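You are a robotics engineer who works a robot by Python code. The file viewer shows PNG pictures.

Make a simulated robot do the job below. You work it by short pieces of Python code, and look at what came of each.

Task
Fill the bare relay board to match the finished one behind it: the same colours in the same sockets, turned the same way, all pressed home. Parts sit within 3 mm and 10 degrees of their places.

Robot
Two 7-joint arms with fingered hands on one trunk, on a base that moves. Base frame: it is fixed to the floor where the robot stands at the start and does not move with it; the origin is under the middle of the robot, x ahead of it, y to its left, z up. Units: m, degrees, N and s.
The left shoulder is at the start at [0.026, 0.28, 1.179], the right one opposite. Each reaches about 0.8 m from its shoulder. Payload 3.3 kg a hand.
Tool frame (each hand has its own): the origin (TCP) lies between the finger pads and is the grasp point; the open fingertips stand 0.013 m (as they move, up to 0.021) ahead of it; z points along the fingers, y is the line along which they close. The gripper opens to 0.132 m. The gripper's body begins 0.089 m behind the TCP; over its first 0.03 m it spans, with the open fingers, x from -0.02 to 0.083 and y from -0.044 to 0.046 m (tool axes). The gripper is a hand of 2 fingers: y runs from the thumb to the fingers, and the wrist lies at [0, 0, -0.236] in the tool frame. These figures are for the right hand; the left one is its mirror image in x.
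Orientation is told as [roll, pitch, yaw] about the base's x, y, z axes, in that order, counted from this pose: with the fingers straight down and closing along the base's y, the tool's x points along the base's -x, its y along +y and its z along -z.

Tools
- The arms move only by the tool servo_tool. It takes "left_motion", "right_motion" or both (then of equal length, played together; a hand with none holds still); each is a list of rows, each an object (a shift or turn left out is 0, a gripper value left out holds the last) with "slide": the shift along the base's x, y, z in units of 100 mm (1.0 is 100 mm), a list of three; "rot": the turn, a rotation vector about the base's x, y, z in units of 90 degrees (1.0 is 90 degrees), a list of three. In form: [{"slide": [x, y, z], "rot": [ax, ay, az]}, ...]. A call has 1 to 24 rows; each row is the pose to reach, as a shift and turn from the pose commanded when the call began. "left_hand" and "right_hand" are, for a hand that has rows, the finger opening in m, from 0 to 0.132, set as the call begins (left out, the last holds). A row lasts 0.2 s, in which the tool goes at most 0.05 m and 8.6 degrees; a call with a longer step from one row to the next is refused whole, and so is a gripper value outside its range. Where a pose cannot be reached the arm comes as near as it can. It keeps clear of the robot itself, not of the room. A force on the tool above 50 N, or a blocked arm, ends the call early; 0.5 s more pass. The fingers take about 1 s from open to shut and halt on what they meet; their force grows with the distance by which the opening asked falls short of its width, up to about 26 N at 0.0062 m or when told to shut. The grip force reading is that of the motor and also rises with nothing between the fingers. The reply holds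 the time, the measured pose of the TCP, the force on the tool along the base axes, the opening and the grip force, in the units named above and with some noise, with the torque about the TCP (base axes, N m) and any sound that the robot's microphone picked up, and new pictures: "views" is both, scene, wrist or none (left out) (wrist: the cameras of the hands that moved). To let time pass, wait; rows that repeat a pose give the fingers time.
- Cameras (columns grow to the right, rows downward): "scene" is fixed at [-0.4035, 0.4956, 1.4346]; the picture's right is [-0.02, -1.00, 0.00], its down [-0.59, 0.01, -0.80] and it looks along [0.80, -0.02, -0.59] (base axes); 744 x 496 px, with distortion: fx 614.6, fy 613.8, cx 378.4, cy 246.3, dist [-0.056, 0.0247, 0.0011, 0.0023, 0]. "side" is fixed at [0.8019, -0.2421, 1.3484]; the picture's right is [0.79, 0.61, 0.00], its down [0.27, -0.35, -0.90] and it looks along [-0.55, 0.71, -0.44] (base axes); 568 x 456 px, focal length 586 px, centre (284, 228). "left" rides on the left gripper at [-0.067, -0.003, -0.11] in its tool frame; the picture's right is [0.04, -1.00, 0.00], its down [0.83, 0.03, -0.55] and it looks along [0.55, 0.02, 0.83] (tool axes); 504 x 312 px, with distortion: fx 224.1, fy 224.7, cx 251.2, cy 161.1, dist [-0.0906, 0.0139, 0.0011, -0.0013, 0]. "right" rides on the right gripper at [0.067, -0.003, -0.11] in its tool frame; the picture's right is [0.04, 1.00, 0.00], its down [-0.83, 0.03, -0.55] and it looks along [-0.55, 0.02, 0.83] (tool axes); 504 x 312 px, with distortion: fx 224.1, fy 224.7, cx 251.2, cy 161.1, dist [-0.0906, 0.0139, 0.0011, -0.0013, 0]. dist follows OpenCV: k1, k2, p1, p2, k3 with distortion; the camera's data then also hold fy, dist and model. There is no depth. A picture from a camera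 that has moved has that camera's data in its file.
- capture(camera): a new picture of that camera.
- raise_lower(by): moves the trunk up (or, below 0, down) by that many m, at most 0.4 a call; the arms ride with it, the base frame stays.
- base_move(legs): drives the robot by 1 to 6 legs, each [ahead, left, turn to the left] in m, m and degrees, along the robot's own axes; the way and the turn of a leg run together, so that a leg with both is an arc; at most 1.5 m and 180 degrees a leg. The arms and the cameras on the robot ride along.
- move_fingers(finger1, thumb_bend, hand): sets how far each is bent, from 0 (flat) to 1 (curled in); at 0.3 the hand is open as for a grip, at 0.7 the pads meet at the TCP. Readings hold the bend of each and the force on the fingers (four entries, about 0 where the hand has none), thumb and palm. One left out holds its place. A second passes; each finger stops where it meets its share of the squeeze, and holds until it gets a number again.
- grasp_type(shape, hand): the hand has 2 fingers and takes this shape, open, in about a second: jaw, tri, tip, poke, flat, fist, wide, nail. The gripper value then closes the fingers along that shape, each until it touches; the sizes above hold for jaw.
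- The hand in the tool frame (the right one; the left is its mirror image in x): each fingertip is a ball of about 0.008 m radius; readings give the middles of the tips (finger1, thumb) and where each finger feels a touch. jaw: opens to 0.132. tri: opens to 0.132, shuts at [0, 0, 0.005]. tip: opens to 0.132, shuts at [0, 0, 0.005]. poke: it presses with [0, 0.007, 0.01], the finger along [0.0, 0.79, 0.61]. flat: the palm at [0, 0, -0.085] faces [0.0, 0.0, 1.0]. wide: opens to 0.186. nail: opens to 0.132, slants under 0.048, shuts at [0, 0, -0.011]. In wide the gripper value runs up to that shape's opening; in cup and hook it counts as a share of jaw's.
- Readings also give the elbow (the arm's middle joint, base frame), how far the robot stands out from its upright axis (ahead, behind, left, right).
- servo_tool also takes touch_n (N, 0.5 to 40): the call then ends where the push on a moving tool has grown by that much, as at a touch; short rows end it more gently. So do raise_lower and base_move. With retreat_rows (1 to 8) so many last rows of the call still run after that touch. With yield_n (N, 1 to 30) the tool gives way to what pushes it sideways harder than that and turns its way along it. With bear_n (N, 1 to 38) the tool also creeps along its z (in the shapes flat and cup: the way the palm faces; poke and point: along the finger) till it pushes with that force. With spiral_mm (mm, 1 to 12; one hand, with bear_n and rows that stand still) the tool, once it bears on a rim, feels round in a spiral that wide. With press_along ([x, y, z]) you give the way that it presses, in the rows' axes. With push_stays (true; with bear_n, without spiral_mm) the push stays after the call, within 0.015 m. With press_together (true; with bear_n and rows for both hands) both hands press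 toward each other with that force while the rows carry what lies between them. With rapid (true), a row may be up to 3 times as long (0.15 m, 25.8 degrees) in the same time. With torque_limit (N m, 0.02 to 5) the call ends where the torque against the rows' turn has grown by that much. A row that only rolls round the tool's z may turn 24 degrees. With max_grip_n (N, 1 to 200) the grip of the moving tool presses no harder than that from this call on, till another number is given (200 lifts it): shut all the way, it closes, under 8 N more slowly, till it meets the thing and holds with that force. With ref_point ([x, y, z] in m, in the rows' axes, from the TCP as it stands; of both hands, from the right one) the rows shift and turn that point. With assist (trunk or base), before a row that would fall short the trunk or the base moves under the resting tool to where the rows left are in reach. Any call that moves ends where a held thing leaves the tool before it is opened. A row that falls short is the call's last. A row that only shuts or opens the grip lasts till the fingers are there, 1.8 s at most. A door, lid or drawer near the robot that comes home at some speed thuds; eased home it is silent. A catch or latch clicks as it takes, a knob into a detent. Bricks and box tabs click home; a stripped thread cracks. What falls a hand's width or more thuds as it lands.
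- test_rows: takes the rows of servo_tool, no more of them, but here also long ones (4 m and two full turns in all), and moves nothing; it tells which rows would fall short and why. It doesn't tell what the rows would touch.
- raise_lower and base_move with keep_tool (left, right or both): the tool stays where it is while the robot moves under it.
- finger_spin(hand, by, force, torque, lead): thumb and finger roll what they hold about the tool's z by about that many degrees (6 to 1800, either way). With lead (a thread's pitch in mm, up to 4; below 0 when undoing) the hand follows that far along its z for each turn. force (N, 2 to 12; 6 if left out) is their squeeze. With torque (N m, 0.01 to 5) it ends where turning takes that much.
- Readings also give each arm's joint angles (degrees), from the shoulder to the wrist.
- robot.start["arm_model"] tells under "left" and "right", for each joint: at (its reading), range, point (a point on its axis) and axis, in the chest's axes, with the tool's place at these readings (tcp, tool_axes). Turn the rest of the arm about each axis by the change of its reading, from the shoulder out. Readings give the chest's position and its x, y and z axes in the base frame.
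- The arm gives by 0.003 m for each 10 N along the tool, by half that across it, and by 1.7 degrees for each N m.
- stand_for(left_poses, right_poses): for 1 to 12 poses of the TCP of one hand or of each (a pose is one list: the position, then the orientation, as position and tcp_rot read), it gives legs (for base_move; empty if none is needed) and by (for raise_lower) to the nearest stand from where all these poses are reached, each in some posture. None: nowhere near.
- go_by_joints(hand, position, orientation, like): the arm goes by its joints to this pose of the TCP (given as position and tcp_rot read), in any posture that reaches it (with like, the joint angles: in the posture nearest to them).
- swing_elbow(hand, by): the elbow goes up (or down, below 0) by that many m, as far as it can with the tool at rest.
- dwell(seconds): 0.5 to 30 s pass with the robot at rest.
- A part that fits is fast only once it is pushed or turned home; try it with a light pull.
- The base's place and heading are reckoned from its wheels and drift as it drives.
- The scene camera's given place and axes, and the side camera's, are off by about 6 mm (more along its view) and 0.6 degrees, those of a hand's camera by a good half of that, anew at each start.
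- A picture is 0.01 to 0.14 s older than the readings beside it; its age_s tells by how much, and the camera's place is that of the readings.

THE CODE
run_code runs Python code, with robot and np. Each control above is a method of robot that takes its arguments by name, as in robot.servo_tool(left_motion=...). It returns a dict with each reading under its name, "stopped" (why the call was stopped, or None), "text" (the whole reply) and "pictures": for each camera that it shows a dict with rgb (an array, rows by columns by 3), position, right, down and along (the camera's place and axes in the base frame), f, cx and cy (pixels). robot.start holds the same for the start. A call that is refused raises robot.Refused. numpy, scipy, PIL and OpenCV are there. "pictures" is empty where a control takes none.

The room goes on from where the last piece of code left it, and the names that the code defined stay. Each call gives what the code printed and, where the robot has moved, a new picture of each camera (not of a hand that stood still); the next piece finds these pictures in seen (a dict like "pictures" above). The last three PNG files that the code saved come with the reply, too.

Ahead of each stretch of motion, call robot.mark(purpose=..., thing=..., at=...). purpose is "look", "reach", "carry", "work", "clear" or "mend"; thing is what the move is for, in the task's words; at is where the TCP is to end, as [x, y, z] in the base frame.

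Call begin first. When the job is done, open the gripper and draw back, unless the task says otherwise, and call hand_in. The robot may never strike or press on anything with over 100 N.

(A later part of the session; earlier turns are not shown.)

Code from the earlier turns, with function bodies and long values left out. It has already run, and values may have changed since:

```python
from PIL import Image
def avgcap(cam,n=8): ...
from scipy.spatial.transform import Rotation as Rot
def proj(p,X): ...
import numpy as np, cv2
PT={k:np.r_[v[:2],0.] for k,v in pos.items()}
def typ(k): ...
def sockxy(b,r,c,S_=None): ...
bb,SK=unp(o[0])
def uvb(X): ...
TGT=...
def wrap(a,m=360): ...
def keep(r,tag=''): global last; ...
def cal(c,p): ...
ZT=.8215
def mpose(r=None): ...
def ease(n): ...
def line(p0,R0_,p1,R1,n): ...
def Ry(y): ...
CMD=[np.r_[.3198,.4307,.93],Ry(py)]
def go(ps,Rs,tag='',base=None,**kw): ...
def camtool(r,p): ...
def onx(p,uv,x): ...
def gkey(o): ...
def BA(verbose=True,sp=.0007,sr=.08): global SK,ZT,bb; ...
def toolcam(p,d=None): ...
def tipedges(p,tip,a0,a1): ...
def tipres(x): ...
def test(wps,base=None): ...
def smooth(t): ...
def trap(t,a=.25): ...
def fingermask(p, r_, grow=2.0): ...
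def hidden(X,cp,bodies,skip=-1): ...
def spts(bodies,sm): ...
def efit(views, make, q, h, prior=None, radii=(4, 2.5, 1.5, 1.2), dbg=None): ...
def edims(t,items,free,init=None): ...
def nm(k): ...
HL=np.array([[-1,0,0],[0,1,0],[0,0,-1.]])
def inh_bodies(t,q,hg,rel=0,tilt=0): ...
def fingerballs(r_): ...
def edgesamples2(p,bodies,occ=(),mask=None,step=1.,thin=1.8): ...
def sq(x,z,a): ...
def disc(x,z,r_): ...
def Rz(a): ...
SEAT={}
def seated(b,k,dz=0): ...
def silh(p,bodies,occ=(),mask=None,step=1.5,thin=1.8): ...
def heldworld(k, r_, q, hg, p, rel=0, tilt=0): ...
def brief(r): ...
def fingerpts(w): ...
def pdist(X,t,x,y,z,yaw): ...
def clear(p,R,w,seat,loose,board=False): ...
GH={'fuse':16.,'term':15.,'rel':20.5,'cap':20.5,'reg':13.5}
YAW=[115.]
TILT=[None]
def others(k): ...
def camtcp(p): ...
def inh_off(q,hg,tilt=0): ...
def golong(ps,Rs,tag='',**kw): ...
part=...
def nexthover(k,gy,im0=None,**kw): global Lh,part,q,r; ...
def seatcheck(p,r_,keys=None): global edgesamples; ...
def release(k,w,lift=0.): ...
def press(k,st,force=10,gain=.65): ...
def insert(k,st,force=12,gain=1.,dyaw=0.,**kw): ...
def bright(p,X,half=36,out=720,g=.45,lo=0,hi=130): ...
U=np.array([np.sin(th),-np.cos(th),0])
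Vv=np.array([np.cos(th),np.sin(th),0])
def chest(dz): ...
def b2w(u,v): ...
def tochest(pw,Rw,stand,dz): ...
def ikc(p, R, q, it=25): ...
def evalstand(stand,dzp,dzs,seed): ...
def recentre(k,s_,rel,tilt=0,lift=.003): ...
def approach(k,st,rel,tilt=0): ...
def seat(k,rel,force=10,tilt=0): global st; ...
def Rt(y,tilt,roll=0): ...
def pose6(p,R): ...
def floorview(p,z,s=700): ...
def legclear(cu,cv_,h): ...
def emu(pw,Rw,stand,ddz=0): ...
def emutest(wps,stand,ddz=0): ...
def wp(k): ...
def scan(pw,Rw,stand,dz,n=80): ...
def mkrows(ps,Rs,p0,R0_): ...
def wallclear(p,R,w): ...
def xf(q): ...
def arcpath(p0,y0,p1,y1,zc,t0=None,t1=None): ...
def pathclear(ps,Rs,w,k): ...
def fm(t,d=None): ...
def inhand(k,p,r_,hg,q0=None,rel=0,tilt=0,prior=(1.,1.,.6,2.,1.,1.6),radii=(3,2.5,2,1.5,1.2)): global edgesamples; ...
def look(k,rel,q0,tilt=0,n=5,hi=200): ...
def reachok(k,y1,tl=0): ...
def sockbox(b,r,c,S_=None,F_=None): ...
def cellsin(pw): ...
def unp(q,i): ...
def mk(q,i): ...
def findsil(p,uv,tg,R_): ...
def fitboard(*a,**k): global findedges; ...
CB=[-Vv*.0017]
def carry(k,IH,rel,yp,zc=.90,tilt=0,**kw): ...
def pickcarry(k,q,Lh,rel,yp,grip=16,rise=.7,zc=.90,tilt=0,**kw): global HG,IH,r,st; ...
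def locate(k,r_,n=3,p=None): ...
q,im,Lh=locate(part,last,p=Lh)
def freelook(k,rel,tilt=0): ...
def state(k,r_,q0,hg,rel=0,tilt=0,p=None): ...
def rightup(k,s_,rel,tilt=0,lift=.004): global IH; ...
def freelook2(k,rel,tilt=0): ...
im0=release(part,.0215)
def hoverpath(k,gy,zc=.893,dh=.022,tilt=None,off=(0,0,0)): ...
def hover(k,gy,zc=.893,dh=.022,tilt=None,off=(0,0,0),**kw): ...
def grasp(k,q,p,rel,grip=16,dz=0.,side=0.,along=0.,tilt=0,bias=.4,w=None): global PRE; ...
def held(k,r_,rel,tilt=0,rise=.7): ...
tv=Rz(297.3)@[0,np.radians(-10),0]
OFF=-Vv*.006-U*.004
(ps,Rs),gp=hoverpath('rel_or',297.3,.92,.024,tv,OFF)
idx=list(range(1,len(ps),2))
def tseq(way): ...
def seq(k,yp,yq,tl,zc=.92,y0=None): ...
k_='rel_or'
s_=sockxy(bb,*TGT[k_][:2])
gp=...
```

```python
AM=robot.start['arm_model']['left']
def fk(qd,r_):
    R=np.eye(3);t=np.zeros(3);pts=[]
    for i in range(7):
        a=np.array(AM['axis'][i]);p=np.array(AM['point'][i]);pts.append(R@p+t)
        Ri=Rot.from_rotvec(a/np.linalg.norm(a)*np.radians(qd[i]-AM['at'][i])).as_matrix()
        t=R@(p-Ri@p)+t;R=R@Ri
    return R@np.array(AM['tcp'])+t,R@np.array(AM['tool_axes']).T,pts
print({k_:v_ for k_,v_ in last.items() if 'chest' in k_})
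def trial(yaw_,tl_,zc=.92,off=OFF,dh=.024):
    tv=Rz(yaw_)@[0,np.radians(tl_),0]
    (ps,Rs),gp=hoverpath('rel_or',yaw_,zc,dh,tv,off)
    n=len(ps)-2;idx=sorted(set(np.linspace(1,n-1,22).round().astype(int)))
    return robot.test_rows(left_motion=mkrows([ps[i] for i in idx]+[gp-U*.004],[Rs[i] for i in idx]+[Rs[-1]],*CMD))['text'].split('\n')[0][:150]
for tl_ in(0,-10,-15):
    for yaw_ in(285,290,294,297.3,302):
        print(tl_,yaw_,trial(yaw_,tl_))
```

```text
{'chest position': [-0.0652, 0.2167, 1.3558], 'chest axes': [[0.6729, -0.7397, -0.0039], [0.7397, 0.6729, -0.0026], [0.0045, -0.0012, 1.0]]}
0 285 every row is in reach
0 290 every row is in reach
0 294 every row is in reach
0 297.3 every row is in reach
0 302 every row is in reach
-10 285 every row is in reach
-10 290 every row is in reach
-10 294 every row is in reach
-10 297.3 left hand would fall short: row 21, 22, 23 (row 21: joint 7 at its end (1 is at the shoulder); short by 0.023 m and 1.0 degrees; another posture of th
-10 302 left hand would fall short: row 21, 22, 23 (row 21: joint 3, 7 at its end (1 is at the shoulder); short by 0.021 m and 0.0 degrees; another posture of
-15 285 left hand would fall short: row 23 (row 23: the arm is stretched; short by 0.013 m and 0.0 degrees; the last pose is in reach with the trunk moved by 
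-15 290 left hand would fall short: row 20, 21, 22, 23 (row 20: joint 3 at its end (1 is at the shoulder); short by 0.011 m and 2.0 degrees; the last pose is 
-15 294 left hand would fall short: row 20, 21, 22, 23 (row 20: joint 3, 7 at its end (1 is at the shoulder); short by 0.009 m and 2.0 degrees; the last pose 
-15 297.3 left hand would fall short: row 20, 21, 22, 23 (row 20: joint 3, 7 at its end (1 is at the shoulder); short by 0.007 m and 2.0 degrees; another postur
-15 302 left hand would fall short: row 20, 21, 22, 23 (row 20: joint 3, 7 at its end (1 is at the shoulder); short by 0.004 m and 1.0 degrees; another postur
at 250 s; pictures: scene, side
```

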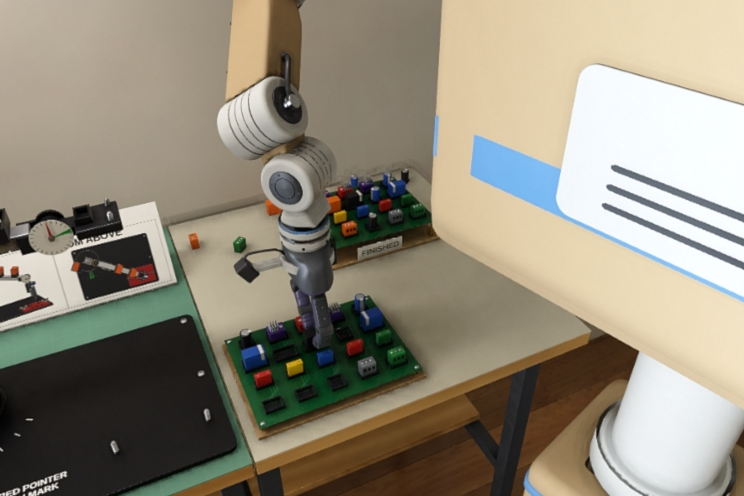

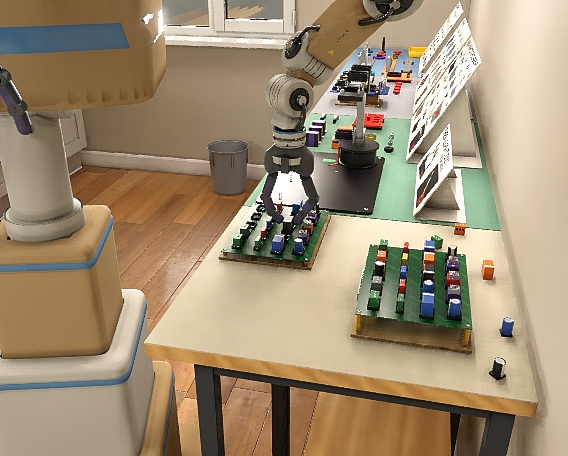

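```python
k_='rel_or'
for yaw_ in(297.3,293,290,287):
    for al_ in(-2,-3.5,-5):
        R1=Ry(yaw_);tipc=np.r_[PT[k_][:2],ZT+GH['rel']*1e-3]+U*al_*1e-3-Vv*.001;gp=tipc-R1@[0,0,.0053]
        print(yaw_,al_,'pick',clear(gp,R1,22,list(SEAT),[],True),wallclear(gp,R1,22))
ps_=cal('side',robot.capture(camera='side')['pictures']['side'])
def rayof(p,px):
    from scipy.optimize import least_squares
    out=[]
    for u_ in(-.045,0,.045):
        f=least_squares(lambda a:proj(p,np.r_[bb[:2],0]+U*u_+Vv*a[0]+[0,0,a[1]])[0]-px,[.38,1.1]);out.append((u_,*f.x.round(3)))
    return out
print('housing edge',rayof(ps_,[521,112]));print('housing centre',rayof(ps_,[500,110]));print('flange',rayof(ps_,[487,150]),rayof(ps_,[508,152]));print('thumb knuckle',rayof(ps_,[509,218]))
print(proj(ps_,[[.4933,.7111,.8668],[.4933,.7111,.8668+.236]]))
```

```text
297.3 -2 pick (1.7, 'finished board') 4.5
297.3 -3.5 pick (2.4, 'finished board') 4.5
297.3 -5 pick (3.3, 'finished board') 4.5
293 -2 pick (2.9, 'finished board') 4.5
293 -3.5 pick (3.8, 'finished board') 4.5
293 -5 pick (4.8, 'finished board') 4.5
290 -2 pick (3.9, 'finished board') 4.6
290 -3.5 pick (5.0, 'finished board') 4.6
290 -5 pick (6.1, 'finished board') 4.6
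287 -2 pick (5.1, 'finished board') 4.8
287 -3.5 pick (6.3, 'finished board') 4.8
287 -5 pick (7.4, 'finished board') 4.8
housing edge [(-0.045, np.float64(0.411), np.float64(1.084)), (0, np.float64(0.404), np.float64(1.096)), (0.045, np.float64(0.397), np.float64(1.107))]
housing centre [(-0.045, np.float64(0.377), np.float64(1.086)), (0, np.float64(0.372), np.float64(1.097)), (0.045, np.float64(0.366), np.float64(1.108))]
flange [(-0.045, np.float64(0.367), np.float64(1.014)), (0, np.float64(0.361), np.float64(1.028)), (0.045, np.float64(0.356), np.float64(1.042))] [(-0.045, np.float64(0.402), np.float64(1.013)), (0, np.float64(0.395), np.float64(1.027)), (0.045, np.float64(0.388), np.float64(1.042))]
thumb knuckle [(-0.045, np.float64(0.424), np.float64(0.887)), (0, np.float64(0.416), np.float64(0.907)), (0.045, np.float64(0.408), np.float64(0.927))]
[[474.0095 235.3859]
 [494.9502 106.1908]]
at 250 s; pictures: none, as the robot has not moved
```

```python
OFF=-Vv*.006-U*.004
(ps,Rs),gp=hoverpath('rel_or',290.3,.915,.026,None,OFF)
print(len(ps),pathclear(ps[1:],Rs[1:],22,'x'),min(wallclear(p_,R_,22) for p_,R_ in zip(ps,Rs)))
assert pathclear(ps[1:],Rs[1:],22,'x')[0]>6
nexthover('rel_or',290.3,im0,zc=.915,dh=.026,off=OFF)
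print(uvb(np.array(last['left_position'][:2])),uvb(q[:2]),last['left_finger forces'])
```

```text
33 (11.1, 'finished board') 9.6
t 254.2 stop  p [0.3648 0.6211 0.9155] rot [-0.2, 0.3, -153.5] F [-0.3, -0.7, 0.1] Fm None open 0.0212 grip 0.1 q [-11 108 -91 109  13  -2  74] HEARD None
t 258.5 stop  p [0.5312 0.6699 0.8743] rot [0.0, 0.5, -69.8] F [0.0, 0.2, -0.3] Fm [-0.21, 0.0, -0.42] open 0.0212 grip 0.1 q [  4  86 -73  50 -25  32 143] HEARD None
rel_or seen at [  0.54     0.6668 -63.5047] shift [ 1.5 -1.2 -0.8] rms 0.23 n 134 score 0.65
[[0.0535 0.38  ]] [[0.06   0.3868]] [0.0, 0.0, 0.0, 0.0, 0.1, 0.0]
at 258 s; pictures: scene, left, side, a.png
```

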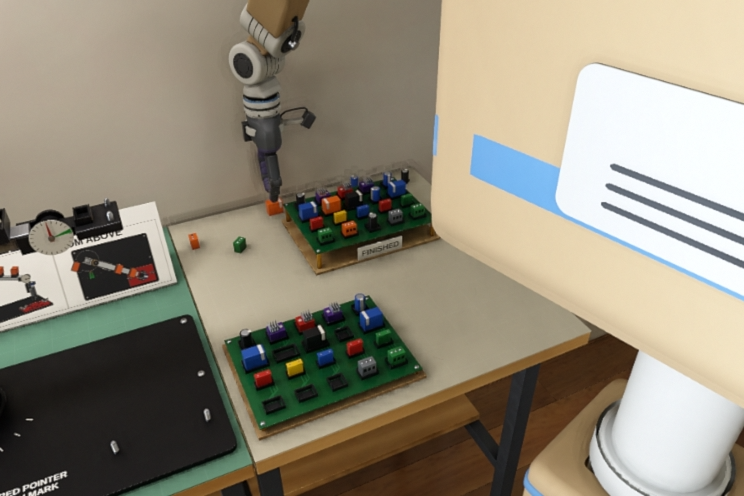

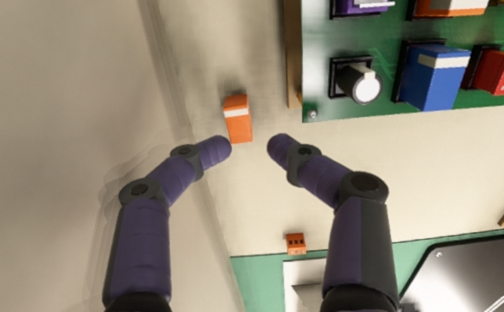

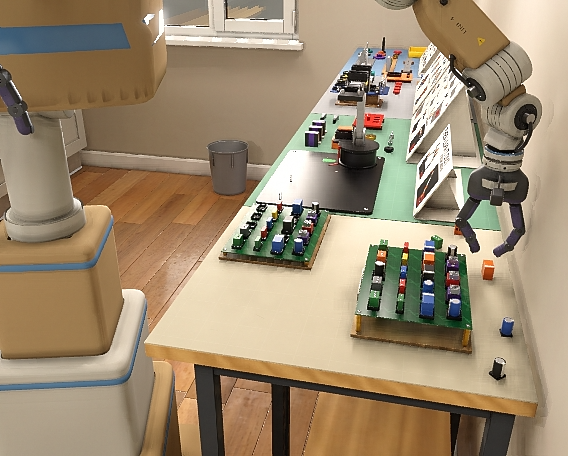

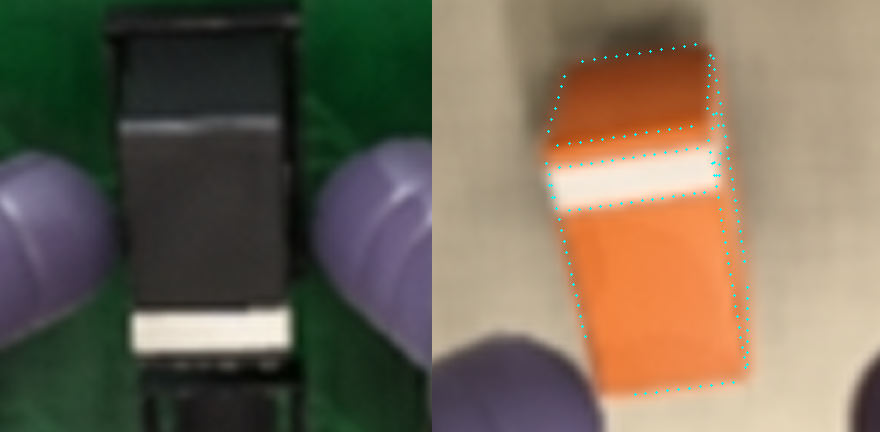

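```python
pp=avgcap('left',6);pw=cal('left',pp)
def onplane(p,px,z):
    from scipy.optimize import least_squares
    f=least_squares(lambda a:proj(p,[a[0],a[1],z])[0]-px,np.array(last['left_position'][:2]));return f.x
# top view of the table plane in board axes
us=np.linspace(-.03,.17,800);vs=np.linspace(.50,.30,800);UU,VV=np.meshgrid(us,vs)
def topview(z):
    X=np.r_[bb[:2],0]+UU.reshape(-1,1)*U+VV.reshape(-1,1)*Vv+[0,0,z];m=proj(pw,X).astype(np.float32)
    im=cv2.remap(np.asarray(pp['rgb']).astype(np.uint8),m[:,0].reshape(800,800),m[:,1].reshape(800,800),cv2.INTER_CUBIC)
    for v_ in np.arange(.32,.49,.02): y_=int((.5-v_)/.2*800);cv2.line(im,(0,y_),(20,y_),(255,0,0),1);cv2.putText(im,'%d'%round(v_*1e3),(22,y_+4),0,.4,(255,0,0))
    for u_ in np.arange(0,.17,.02): x_=int((u_+.03)/.2*800);cv2.line(im,(x_,780),(x_,800),(255,0,0),1);cv2.putText(im,'%d'%round(u_*1e3),(x_-8,775),0,.4,(255,0,0))
    return im
Image.fromarray(np.hstack([topview(ZT),topview(.8613)])).save('a.png')
print(uvb(camtcp(pp)[0][:2]))
```

```text
[[0.0551 0.3795]]
at 258 s; pictures: a.png
```

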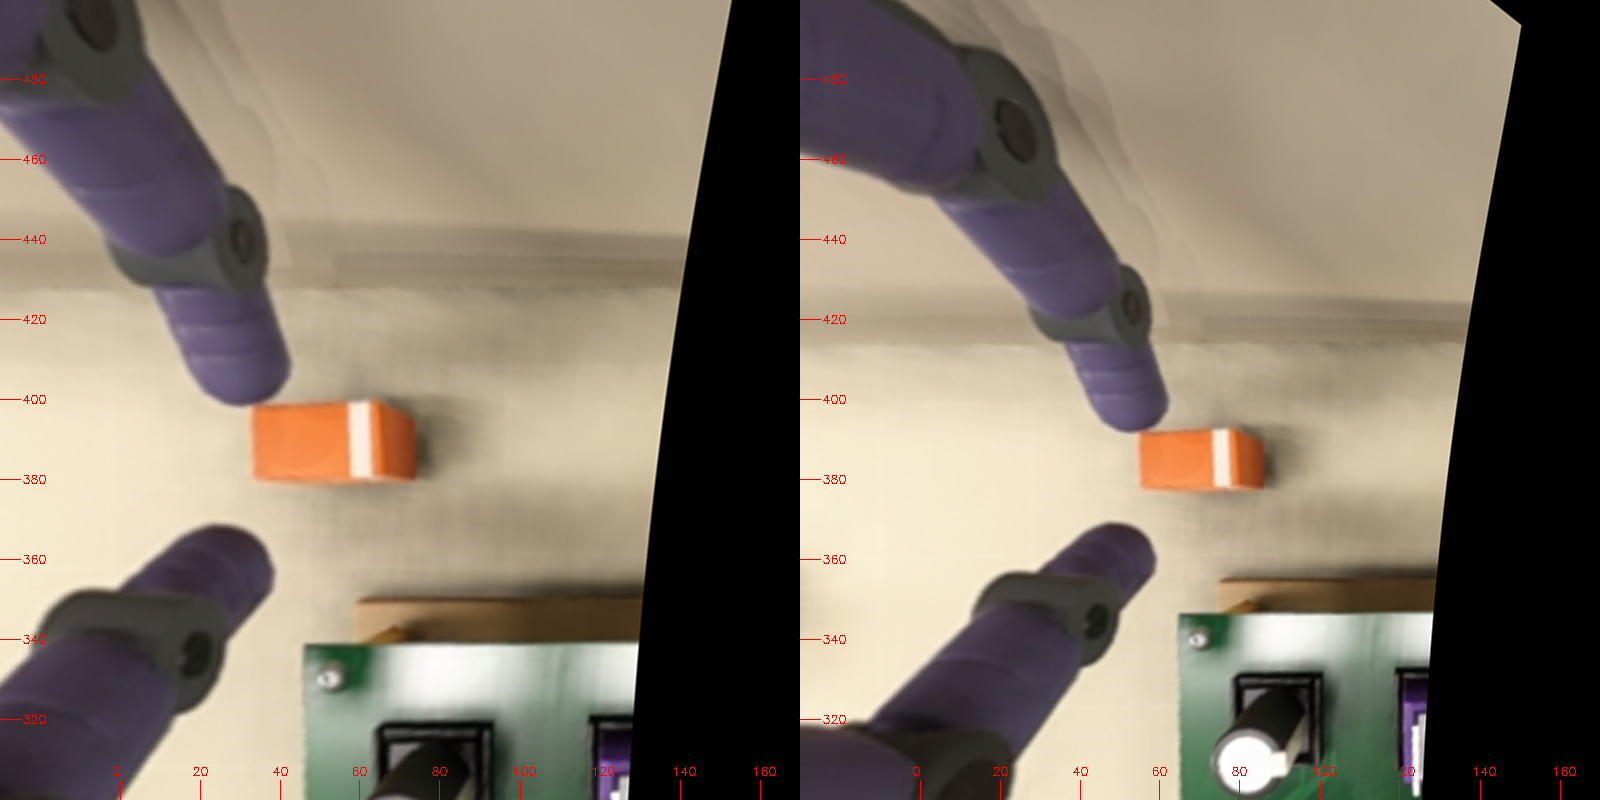

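```python
REL=6
r=grasp(part,q,Lh,REL,grip=16,along=-3,side=-.5);HG=GH['rel']
if r is not None:
    G=avgcap('left',4);res=[]
    for dy in(0,-3,-6):
        o1,i1=inhand(part,G,r,HG,q0=np.r_[3,.5,.5,0,0,dy],rel=REL,prior=(1.5,1,.6,2,1,3),radii=(4,3,2,1.5,1.2));print(dy,o1[0].round(1),round(o1[1],2),o1[2]);res.append((o1[1]/np.sqrt(o1[2]),o1[0],i1))
    _,IH,i1=min(res,key=lambda a:a[0]);Image.fromarray(i1).save('a.png');print(last['left_finger forces'])
```

```text
room (4.3, 'finished board') 3.3 shift [  7.3   0.6 -25.9] yaw 290.5 seen-CMD [-0.1 -0.9  0.4]
t 259.9 stop  p [0.5374 0.668  0.8477] rot [1.1, 0.3, -69.7] F [-15.8, -5.0, 6.2] Fm None open 0.0195 grip 0.0 q [ 10  76 -75  34 -30  36 135] HEARD None
CONTACT? [16.6, 0.0, 0.0, 0.0, 0.0, 0.0] [[0.0008, 0.0529, -0.0413], None]
at 260 s; pictures: scene, left, side
```

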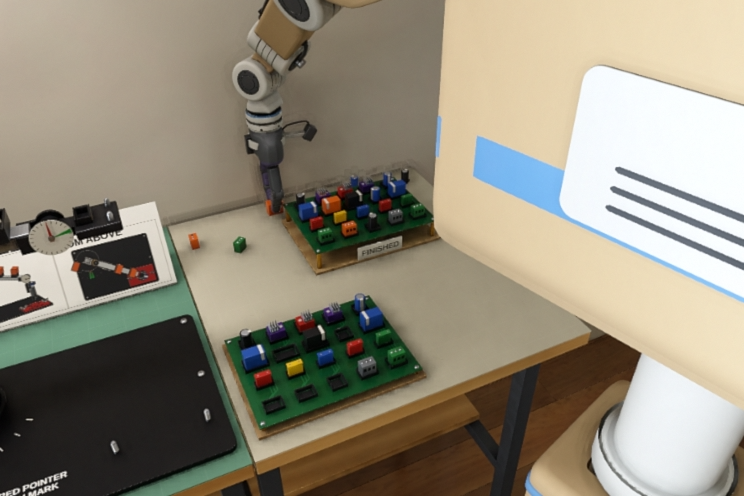

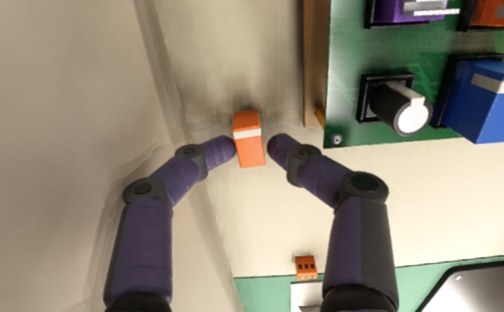

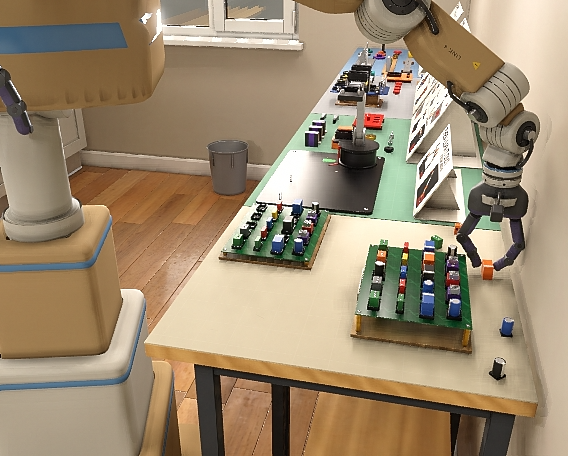

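```python
pm=np.array(last['left_position']);Rm_=Rot.from_euler('xyz',last['left_tcp_rot'],degrees=True).as_matrix()@HL
wv=uvb((pm+Rm_@last['left_touch'][0])[:2])[0,1];print('wall v',wv,'meas',uvb(pm[:2]),'cmd',uvb(CMD[0][:2]))
sh=float(np.clip(uvb(CMD[0][:2])[0,1]-(wv-.0548),.003,.0055));print('shift',sh)
robot.mark(purpose='mend',thing=nm(part),at=list(CMD[0]-Vv*sh))
r=go([CMD[0]-Vv*sh]*3,[CMD[1]]*3,'ease',views='wrist');print(r['left_finger forces'],r.get('left_touch'),uvb(np.array(r['left_position'][:2])))
if max(r['left_finger forces'])<3:
    PRE=(r,r['pictures']['left'],np.r_[3,3,0,0,0,0.])
    robot.mark(purpose='reach',thing=nm(part),at=list(CMD[0]))
    r=go([CMD[0]],[CMD[1]],'close',left_hand=0.,max_grip_n=16,views='wrist');print(r['left_fingertips'],r.get('left_touch'),r['left_finger forces'])
    G=avgcap('left',4);res=[]
    for dy in(0,-3,-6):
      for y_ in(.5,2.5):
        o1,i1=inhand(part,G,r,HG,q0=np.r_[3,y_,.5,0,0,dy],rel=REL,prior=(1.5,1.5,.6,2,1,3),radii=(4,3,2,1.5,1.2));print(dy,o1[0].round(1),round(o1[1],2),o1[2]);res.append((o1[1]/np.sqrt(o1[2]),o1[0],i1))
    _,IH,i1=min(res,key=lambda a:a[0]);Image.fromarray(i1).save('a.png')
```

```text
wall v 0.4368754646441226 meas [[0.0578 0.3849]] cmd [[0.0568 0.3869]]
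shift 0.004774922568648976
t 261.2 stop  p [0.5323 0.6671 0.8458] rot [0.2, 0.2, -69.8] F [-6.7, -2.1, 0.0] Fm [-9.27, -3.61, 0.62] open 0.0253 grip 0.0 q [  8  77 -73  38 -29  34 136] HEARD None
[8.1, 0.0, 0.0, 0.0, 0.0, 0.1] [[0.0013, 0.0577, -0.0438], None] [[0.0565 0.3799]]
at 261 s; pictures: scene, left, side
```

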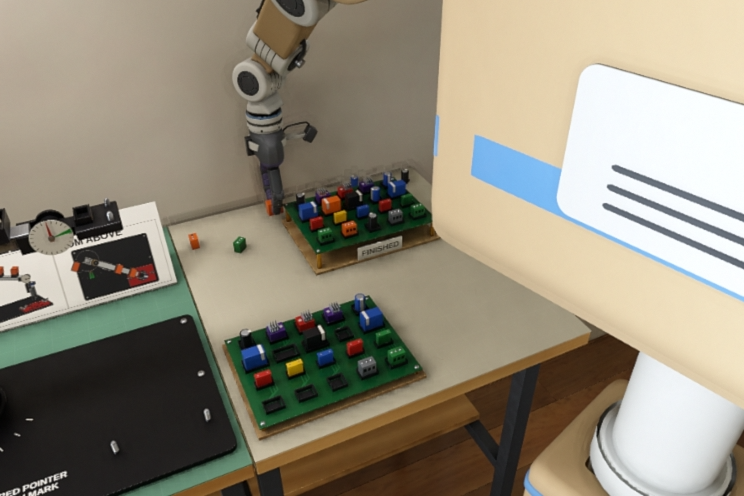

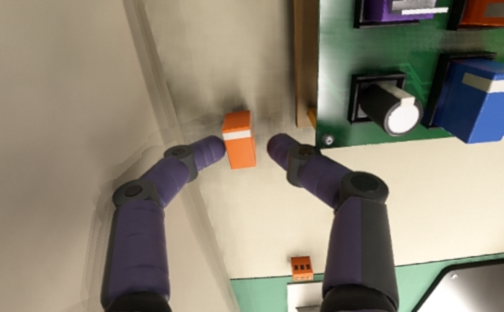

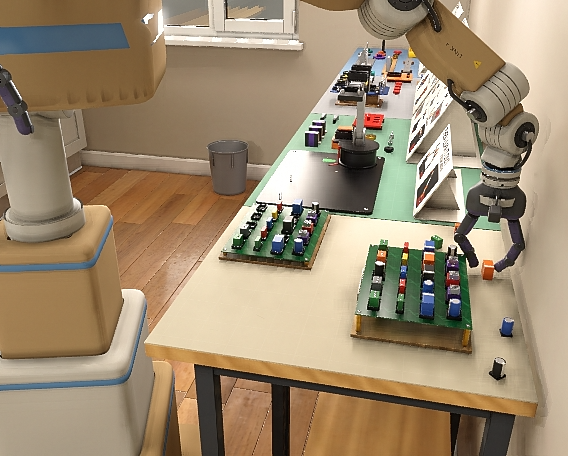

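```python
PRE=(r,r['pictures']['left'],np.r_[3,6,0,0,0,0.])
robot.mark(purpose='reach',thing=nm(part),at=list(CMD[0]))
r=go([CMD[0]],[CMD[1]],'close',left_hand=0.,max_grip_n=16,views='wrist');print(r['left_fingertips'],r.get('left_touch'),r['left_finger forces'])
G=avgcap('left',4);res=[]
for dy in(0,-3,-6):
  for y_ in(.5,3,6):
    o1,i1=inhand(part,G,r,HG,q0=np.r_[3,y_,1.5,0,0,dy],rel=REL,prior=(1.5,1.5,1,2,1,3),radii=(4,3,2,1.5,1.2));print(dy,o1[0].round(1),round(o1[1],2),o1[2]);res.append((o1[1]/np.sqrt(o1[2]),o1[0],i1))
_,IH,i1=min(res,key=lambda a:a[0]);Image.fromarray(i1).save('a.png')
```

```text
t 262.5 stop  p [0.5341 0.6681 0.8481] rot [-0.2, 0.4, -69.7] F [0.1, 0.1, 0.2] Fm [-1.71, -0.57, -0.1] open 0.0145 grip 16.2 q [  8  77 -74  37 -30  35 136] HEARD None
[[-0.0002, 0.0149, 0.0039], [0.0003, -0.0117, 0.0033]] [[0.0, 0.0105, 0.0035], [-0.0002, -0.0071, 0.0027]] [13.2, 0.1, 0.0, 0.1, 13.2, 0.0]
0 [ 2.5  1.6  1.2  0.7  0.2 -1.5] 0.23 194
0 [ 2.4  1.6  1.1  0.6  0.2 -1.6] 0.23 194
0 [ 2.4  1.6  1.1  0.5  0.2 -1.7] 0.23 194
-3 [ 2.5  1.7  1.2  1.7  0.4 -2.6] 0.21 176
-3 [ 2.5  1.6  1.2  0.5  0.2 -1.8] 0.24 195
-3 [ 2.4  1.7  1.1  0.4  0.3 -2. ] 0.24 193
-6 [ 2.4  1.8  1.1  1.8  0.4 -2.9] 0.21 176
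-6 [ 2.4  1.8  1.1  1.9  0.4 -3. ] 0.21 176
-6 [ 2.4  1.7  1.1  0.5  0.3 -2.2] 0.24 194
at 262 s; pictures: scene, left, side, a.png
```

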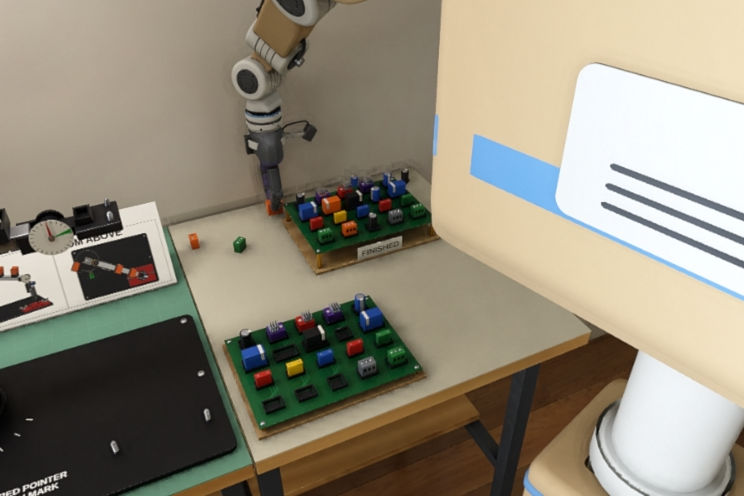

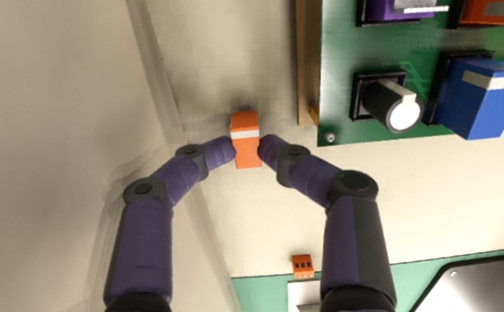

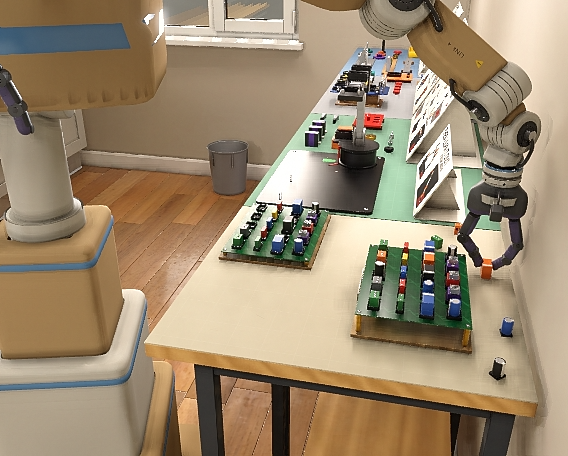

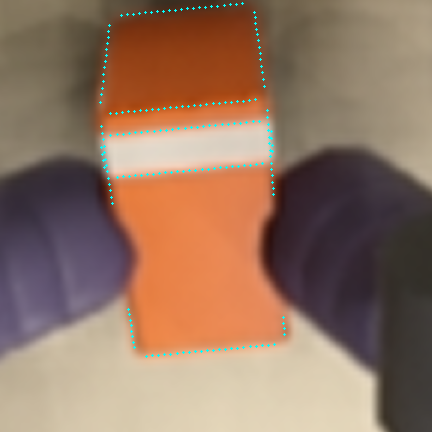

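```python
WALL=.436
def wallclear(p,R,w):
    P_,Rr=fingerpts(w);X=P_@R.T+p;v=((X-np.r_[bb[:2],0])@Vv+Rr).max()
    body=np.array([[x,y,z] for x in(-.095,.022) for y in(-.025,.025) for z in(-.089,-.14)]+[[x,y,z] for x in(-.022,.022) for y in(-.046,.046) for z in(-.089,-.138)])@R.T+p
    wr=np.array([0,0,-.236])@R.T+p
    return round(float(1e3*(WALL-max(v,((body-np.r_[bb[:2],0])@Vv).max(),(wr-np.r_[bb[:2],0])@Vv+.052))),1)
def carrypath(k,IH,rel,yp,zc=.90,tilt=0,drift=None):
    hg=GH[typ(k)];rr,cc_,ty=TGT[k];m=180 if typ(k)=='fuse' else 360
    y=yp+wrap(np.degrees(bb[3])-90+ty-rel-IH[5]-yp,m);assert abs(y-yp)<25,(y,yp)
    tv=None if not tilt else Rz(y)@[0,np.radians(tilt),0]
    off=Rot.from_euler('xyz',IH[3:6],degrees=True).as_matrix()@[0,0,-hg]+IH[:3]-[0,0,5]
    tp=np.r_[sockxy(bb,rr,cc_),bb[2]+.0115]-Rz(y)@off*1e-3+CB[0]
    p0=CMD[0]+(0 if drift is None else drift)
    ps,Rs=arcpath(p0,YAW[0],tp,y,zc,TILT[0],tv)
    if drift is not None: ps[0]=ps[0]-drift*.6;ps[1]=ps[1]-drift*.2
    return ps,Rs,y,tv,tp
def carry(k,IH,rel,yp,zc=.90,tilt=0,drift=None,**kw):
    ps,Rs,y,tv,tp=carrypath(k,IH,rel,yp,zc,tilt,drift)
    robot.mark(purpose='carry',thing=nm(k),at=list(tp-[0,0,.011]))
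    r=golong(ps,Rs,'carry',views='wrist',**kw);YAW[0]=y;TILT[0]=tv;return r
IH=np.array([2.4,1.5,1.1,.5,.2,-1.8]);CB[0]=-U*.0008
ps,Rs,y_,tv,tp=carrypath(part,IH,REL,114.6,.915,drift=-Vv*.006-U*.002)
for p_,R_ in list(zip(ps,Rs))[:8]: print((uvb(p_[:2])*1e3).round(0),round(p_[2],4),clear(p_,R_,14.5,list(SEAT),[k_ for k_ in PT if k_ not in SEAT and k_!=part],True),wallclear(p_,R_,14.5))
print(y_,pathclear(ps,Rs,14.5,part))
assert pathclear(ps,Rs,14.5,part)[0]>4 and reachok(part,y_)
r=carry(part,IH,REL,114.6,zc=.915,drift=-Vv*.006-U*.002);assert not r['stopped']
st=state(part,r,IH,HG,rel=REL,p=avgcap('left',3));Image.fromarray(st['im']).save('a.png')
```

```text
[[ 56. 380.]] 0.8609 (7.4, 'finished board') 2.8
[[ 55. 377.]] 0.8872 (18.9, 'finished board') 5.2
[[ 54. 375.]] 0.9101 (37.7, 'finished board') 7.9
[[ 53. 370.]] 0.915 (40.0, 'F:cap_k1') 12.3
[[ 51. 363.]] 0.915 (38.0, 'F:cap_k1') 19.8
[[ 49. 353.]] 0.915 (36.9, 'F:cap_k1') 30.6
[[ 45. 341.]] 0.915 (38.5, 'F:cap_k1') 43.4
[[ 41. 325.]] 0.915 (33.6, 'F:cap_k1') 58.7
110.63203875663439 (7.4, 'finished board')
every row is in reach
t 266.9 stop  p [0.3319 0.6328 0.9145] rot [0.0, 0.1, -167.5] F [-0.9, 0.1, 0.5] Fm None open 0.0144 grip 16.5 q [-20 106 -93 111  24  -5  57] HEARD None
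t 270.6 stop  p [0.165  0.6037 0.8745] rot [0.0, 0.1, 110.4] F [0.1, -0.3, -0.3] Fm [0.06, 0.32, -0.31] open 0.0144 grip 16.2 q [ -30   80 -105  119   52  -28  -50] HEARD None
in hand [ 2.9  1.7  1.9 -0.9  1.  -3.2] 0.24 210 | board [-0.89 -0.82  0.02  0.09] 0.25 558 | err u,v,z mm [ 0.36  0.48 12.65] yaw -1.7 lean u,v [-1.3 -0.6]
   corrected err u,v,z [ 1.13  0.36 11.05]
at 271 s; pictures: scene, left, side, a.png
```

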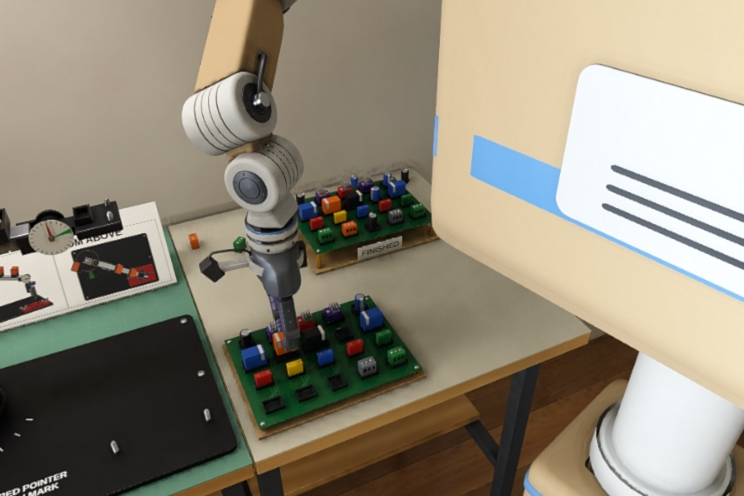

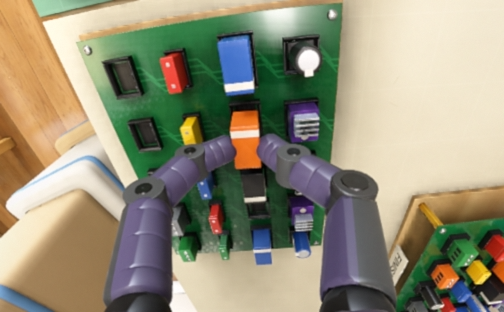

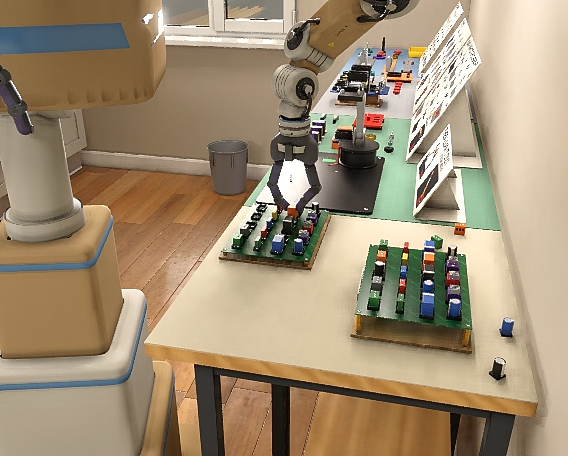

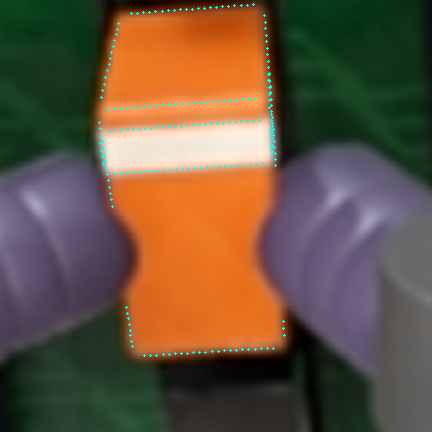

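```python
IH[5]=-3.0;IH[3]=-.3
ok=seat(part,REL,force=9);print(ok)
print(last['left_finger forces'],last.get('left_touch'))
```

```text
t 271.5 stop  p [0.1647 0.6046 0.8719] rot [0.2, 0.1, 111.5] F [0.5, -0.7, 0.2] Fm [-0.1, -0.02, 0.2] open 0.0144 grip 16.3 q [ -29   80 -105  119   52  -28  -48] HEARD None
in hand [ 2.9  1.7  1.9 -0.9  1.  -3.4] 0.24 211 | board [-1.26 -0.47 -0.91  0.11] 0.23 548 | err u,v,z mm [ 0.26 -0.2  11.04] yaw -0.9 lean u,v [-1.3 -0.5]
   corrected err u,v,z [ 1.03 -0.31  9.44]
t 273.5 stop stopped in row 7 (left hand): the force on the tool changed  p [0.165  0.6054 0.8621] rot [0.3, 0.1, 112.2] F [1.0, -0.1, 1.8] Fm None open 0.0149 grip 15.8 q [ -29   79 -104  117   50  -28  -46] HEARD snap
sank 10.1 of 9.4
True
[14.0, 0.0, 0.1, 0.0, 15.2, 0.0] [[0.0006, 0.0094, 0.0043], [-0.0004, -0.0059, 0.0027]]
at 273 s; pictures: scene, left, side, a.png
```

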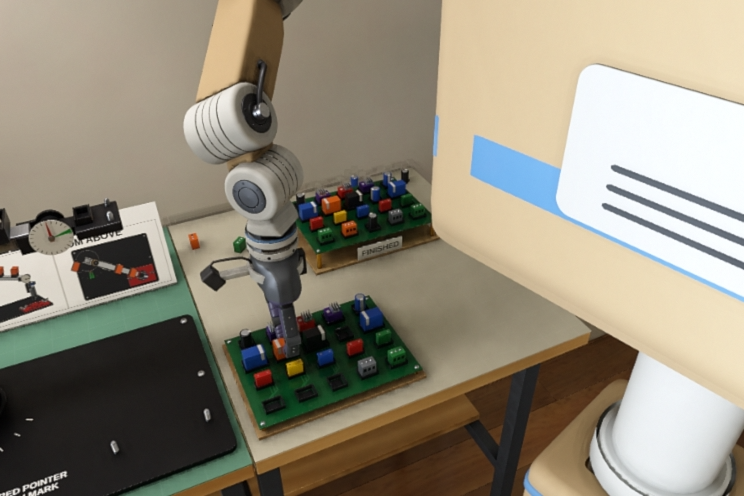

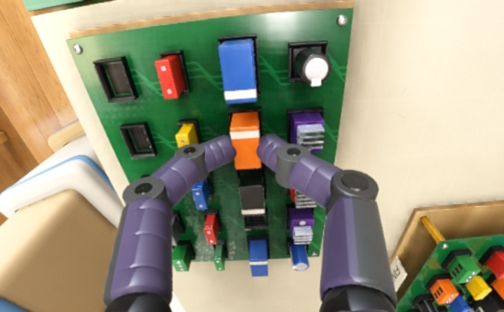

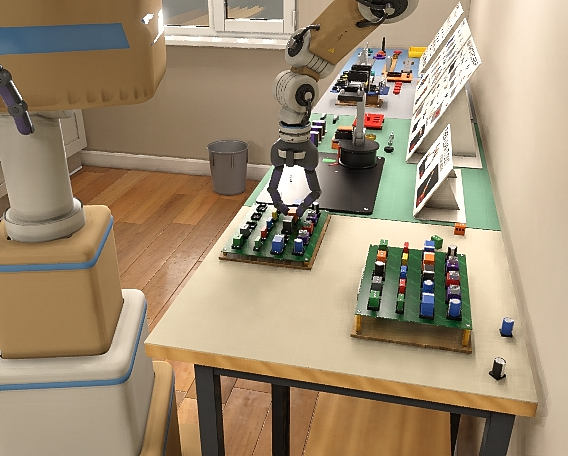

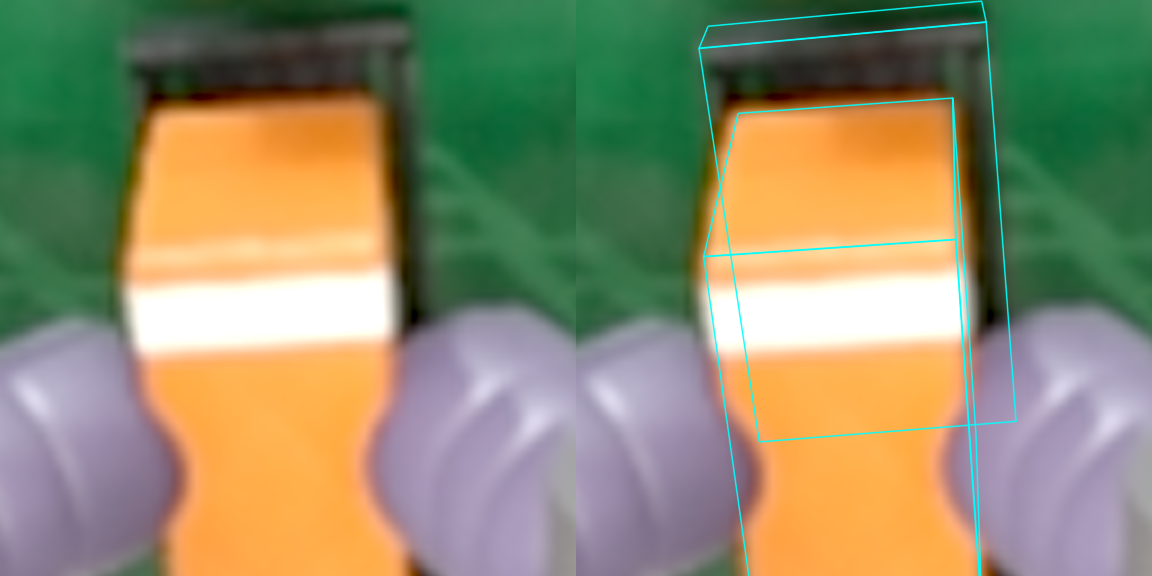

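```python
im0=release(part,.0215)
print(last['left_finger forces'],last.get('left_touch'),last['left_fingertips'])
def pickroom(k,yaw_,tl,w):
    R1=Rt(yaw_,tl);gp=np.r_[PT[k][:2],ZT+GH[typ(k)]*1e-3]-R1@[0,0,.0053]
    return clear(gp,R1,w,list(SEAT),[k_ for k_ in PT if k_ not in SEAT and k_!=k],True),wallclear(gp,R1,w)
def placeroom(k,yaw_,tl,w,S3):
    R2=Rt(yaw_,tl);g2=np.r_[sockxy(bb,*TGT[k][:2]),bb[2]+GH[typ(k)]*1e-3-.001]-R2@[0,0,.0053]
    return clear(g2,R2,w,[k_ for k_ in S3 if k_!=k],[])
S2=list(SEAT)
for k_,ys in(('term_g1',(-21.2,158.8)),('term_or',(23.8,203.8))):
    for y_ in ys:
        for tl in(0,10): print(k_,y_,tl,pickroom(k_,y_,tl,22))
    for y_ in(114.6,294.6): print(k_,'place',y_,[placeroom(k_,y_,0,w_,S2) for w_ in(11,20)])
for k_ in('cap_b2','cap_k2'):
    for y_ in(150,160,170,180,190,204.6,220,235,250):
        print(k_,y_,[pickroom(k_,y_,tl,24) for tl in(0,8,12,16)],'-> place yaw',round(wrap(np.degrees(bb[3])-90+TGT[k_][2]-(PT[k_][2]-y_)-180)+180))
    for y_ in range(205,300,10): print(k_,'place',y_,[[placeroom(k_,y_,tl,w_,list(TGT)) for w_ in(13,21)] for tl in(0,12)])
```

```text
t 274.8 stop  p [0.1649 0.608  0.8625] rot [0.3, 0.0, 112.2] F [0.7, 0.1, 0.2] Fm None open 0.0208 grip 0.0 q [ -29   79 -104  116   50  -28  -46] HEARD None
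seats: fuse_g dz 0.8+-0.2 rms 0.31; reg_r dz 1.3+-0.2 rms 0.38; fuse_y dz 1.1+-0.2 rms 0.25; rel_b2 dz 0.4+-0.1 rms 0.25; cap_b1 dz 0.4+-0.2 rms 0.44; rel_b1 dz 0.5+-0.1 rms 0.29; cap_k1 dz 1.1+-0.2 rms 0.45; term_g2 dz 1.3+-0.2 rms 0.28; reg_p2 dz -0.8+-0.1 rms 0.40; fuse_r2 dz 0.7+-0.1 rms 0.39; reg_p1 dz 3.5+-0.1 rms 0.27; fuse_r1 dz 0.5+-0.1 rms 0.42; fuse_bl dz 0.5+-0.1 rms 0.36; rel_k dz -0.4+-0.1 rms 0.67; rel_or dz 0.0+-0.1 rms 0.46
[0.0, 0.0, 0.0, 0.0, 0.0, 0.0] None [[-0.0007, 0.0177, 0.0052], [-0.0001, -0.0185, 0.0045]]
term_g1 -21.2 0 ((33.8, 'term_or'), 52.3)
term_g1 -21.2 10 ((35.3, 'term_or'), 35.7)
term_g1 158.8 0 ((38.2, 'term_or'), 84.4)
term_g1 158.8 10 ((35.9, 'term_or'), 97.6)
term_g1 place 114.6 [(7.4, 'fuse_r1'), (3.7, 'fuse_r1')]
term_g1 place 294.6 [(2.5, 'fuse_r1'), (-0.1, 'fuse_r1')]
term_or 23.8 0 ((46.3, 'term_g1'), -3.6)
term_or 23.8 10 ((49.2, 'term_g1'), -27.4)
term_or 203.8 0 ((42.6, 'term_g1'), 39.7)
term_or 203.8 10 ((40.1, 'term_g1'), 81.6)
term_or place 114.6 [(7.4, 'fuse_y'), (3.7, 'fuse_y')]
term_or place 294.6 [(2.5, 'fuse_y'), (-0.1, 'fuse_y')]
cap_b2 150 [((17.1, 'finished board'), -18.6), ((14.8, 'finished board'), -12.4), ((13.6, 'finished board'), -10.4), ((12.3, 'finished board'), -8.5)] -> place yaw 233
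cap_b2 160 [((21.2, 'finished board'), -18.6), ((18.3, 'finished board'), -6.1), ((16.8, 'finished board'), -3.7), ((15.3, 'finished board'), -1.3)] -> place yaw 243
cap_b2 170 [((26.1, 'finished board'), -18.6), ((22.7, 'finished board'), 0.1), ((20.9, 'finished board'), 3.8), ((19.0, 'finished board'), 6.6)] -> place yaw 253
cap_b2 180 [((31.6, 'finished board'), -18.6), ((27.9, 'finished board'), 6.4), ((25.9, 'finished board'), 11.9), ((23.8, 'finished board'), 14.9)] -> place yaw 263
cap_b2 190 [((37.6, 'finished board'), -18.6), ((33.8, 'finished board'), 13.4), ((31.6, 'finished board'), 19.9), ((29.3, 'finished board'), 20.1)] -> place yaw 273
cap_b2 204.6 [((46.8, 'finished board'), -18.6), ((43.2, 'finished board'), 15.0), ((41.0, 'finished board'), 25.1), ((38.5, 'finished board'), 25.1)] -> place yaw 288
cap_b2 220 [((38.6, 'finished board'), -18.6), ((34.3, 'finished board'), 12.9), ((32.0, 'finished board'), 18.9), ((29.4, 'finished board'), 19.9)] -> place yaw 303
cap_b2 235 [((30.2, 'finished board'), -18.6), ((26.2, 'finished board'), 2.7), ((24.1, 'finished board'), 8.5), ((21.9, 'finished board'), 11.3)] -> place yaw 318
cap_b2 250 [((23.1, 'finished board'), -18.6), ((19.9, 'finished board'), -5.4), ((18.2, 'finished board'), -2.5), ((16.5, 'finished board'), -0.1)] -> place yaw 333
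cap_b2 place 205 [[(-2.2, 'rel_b2'), (-4.7, 'rel_b2')], [(-2.4, 'rel_b2'), (-4.9, 'rel_b2')]]
cap_b2 place 215 [[(-2.0, 'rel_b2'), (-4.4, 'rel_b2')], [(-2.4, 'rel_b2'), (-4.8, 'rel_b2')]]
cap_b2 place 225 [[(-1.2, 'rel_b2'), (-3.4, 'rel_b2')], [(-1.9, 'rel_b2'), (-4.2, 'rel_b2')]]
cap_b2 place 235 [[(1.3, 'rel_b2'), (-0.1, 'rel_b2')], [(-0.5, 'rel_b2'), (-1.8, 'rel_b2')]]
cap_b2 place 245 [[(4.8, 'rel_b2'), (4.1, 'rel_b2')], [(2.7, 'rel_b2'), (2.3, 'rel_b2')]]
cap_b2 place 255 [[(7.0, 'reg_p2'), (5.7, 'reg_p2')], [(6.6, 'rel_b2'), (6.7, 'rel_b2')]]
cap_b2 place 265 [[(4.0, 'reg_p2'), (2.1, 'reg_p2')], [(5.3, 'reg_p2'), (3.4, 'reg_p2')]]
cap_b2 place 275 [[(2.3, 'reg_p2'), (-0.0, 'reg_p2')], [(2.8, 'reg_p2'), (0.4, 'reg_p2')]]
cap_b2 place 285 [[(1.6, 'reg_p2'), (-0.9, 'reg_p2')], [(1.7, 'reg_p2'), (-0.8, 'reg_p2')]]
cap_b2 place 295 [[(1.3, 'reg_p2'), (-1.1, 'reg_p2')], [(1.2, 'reg_p2'), (-1.3, 'reg_p2')]]
cap_k2 150 [((51.3, 'finished board'), 1.6), ((51.3, 'finished board'), 7.9), ((51.3, 'finished board'), 9.8), ((51.1, 'finished board'), 11.7)] -> place yaw 200
cap_k2 160 [((50.0, 'finished board'), 1.6), ((49.4, 'finished board'), 14.1), ((48.1, 'finished board'), 16.5), ((46.8, 'finished board'), 18.9)] -> place yaw 210
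cap_k2 170 [((46.6, 'finished board'), 1.6), ((44.4, 'finished board'), 20.4), ((42.9, 'finished board'), 24.1), ((41.3, 'finished board'), 26.8)] -> place yaw 220
cap_k2 180 [((42.2, 'finished board'), 1.6), ((39.1, 'finished board'), 26.6), ((37.3, 'finished board'), 32.1), ((35.3, 'finished board'), 35.2)] -> place yaw 230
cap_k2 190 [((37.0, 'finished board'), 1.6), ((33.4, 'finished board'), 33.6), ((31.4, 'finished board'), 40.2), ((29.2, 'finished board'), 40.4)] -> place yaw 240
cap_k2 204.6 [((29.0, 'finished board'), 1.6), ((25.0, 'finished board'), 35.2), ((22.9, 'finished board'), 45.3), ((20.6, 'finished board'), 45.3)] -> place yaw 255
cap_k2 220 [((20.9, 'finished board'), 1.6), ((17.6, 'finished board'), 33.1), ((15.9, 'finished board'), 39.1), ((14.2, 'finished board'), 40.1)] -> place yaw 270
cap_k2 235 [((15.7, 'finished board'), 1.6), ((14.4, 'finished board'), 22.9), ((13.9, 'finished board'), 28.7), ((13.6, 'finished board'), 31.5)] -> place yaw 285
cap_k2 250 [((15.5, 'finished board'), 1.6), ((16.9, 'finished board'), 14.8), ((17.7, 'finished board'), 17.8), ((18.6, 'finished board'), 20.1)] -> place yaw 300
cap_k2 place 205 [[(4.6, 'term_gy'), (2.1, 'term_gy')], [(4.5, 'term_gy'), (2.0, 'term_gy')]]
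cap_k2 place 215 [[(4.9, 'term_gy'), (2.4, 'term_gy')], [(4.5, 'term_gy'), (2.1, 'term_gy')]]
cap_k2 place 225 [[(5.7, 'term_gy'), (3.4, 'term_gy')], [(5.0, 'term_gy'), (2.8, 'term_gy')]]
cap_k2 place 235 [[(7.8, 'term_gy'), (6.0, 'term_gy')], [(6.5, 'term_gy'), (4.8, 'term_gy')]]
cap_k2 place 245 [[(10.7, 'term_gy'), (9.4, 'term_gy')], [(9.1, 'term_gy'), (8.1, 'term_gy')]]
cap_k2 place 255 [[(11.1, 'fuse_bl'), (9.6, 'fuse_bl')], [(12.3, 'term_gy'), (10.8, 'fuse_bl')]]
cap_k2 place 265 [[(8.4, 'fuse_bl'), (6.4, 'fuse_bl')], [(9.6, 'fuse_bl'), (7.5, 'fuse_bl')]]
cap_k2 place 275 [[(6.7, 'fuse_bl'), (4.4, 'fuse_bl')], [(7.2, 'fuse_bl'), (4.8, 'fuse_bl')]]
cap_k2 place 285 [[(5.9, 'fuse_bl'), (3.5, 'fuse_bl')], [(6.1, 'fuse_bl'), (3.6, 'fuse_bl')]]
cap_k2 place 295 [[(5.7, 'fuse_bl'), (3.2, 'fuse_bl')], [(5.5, 'fuse_bl'), (3.1, 'fuse_bl')]]
at 275 s; pictures: scene, left, side
```

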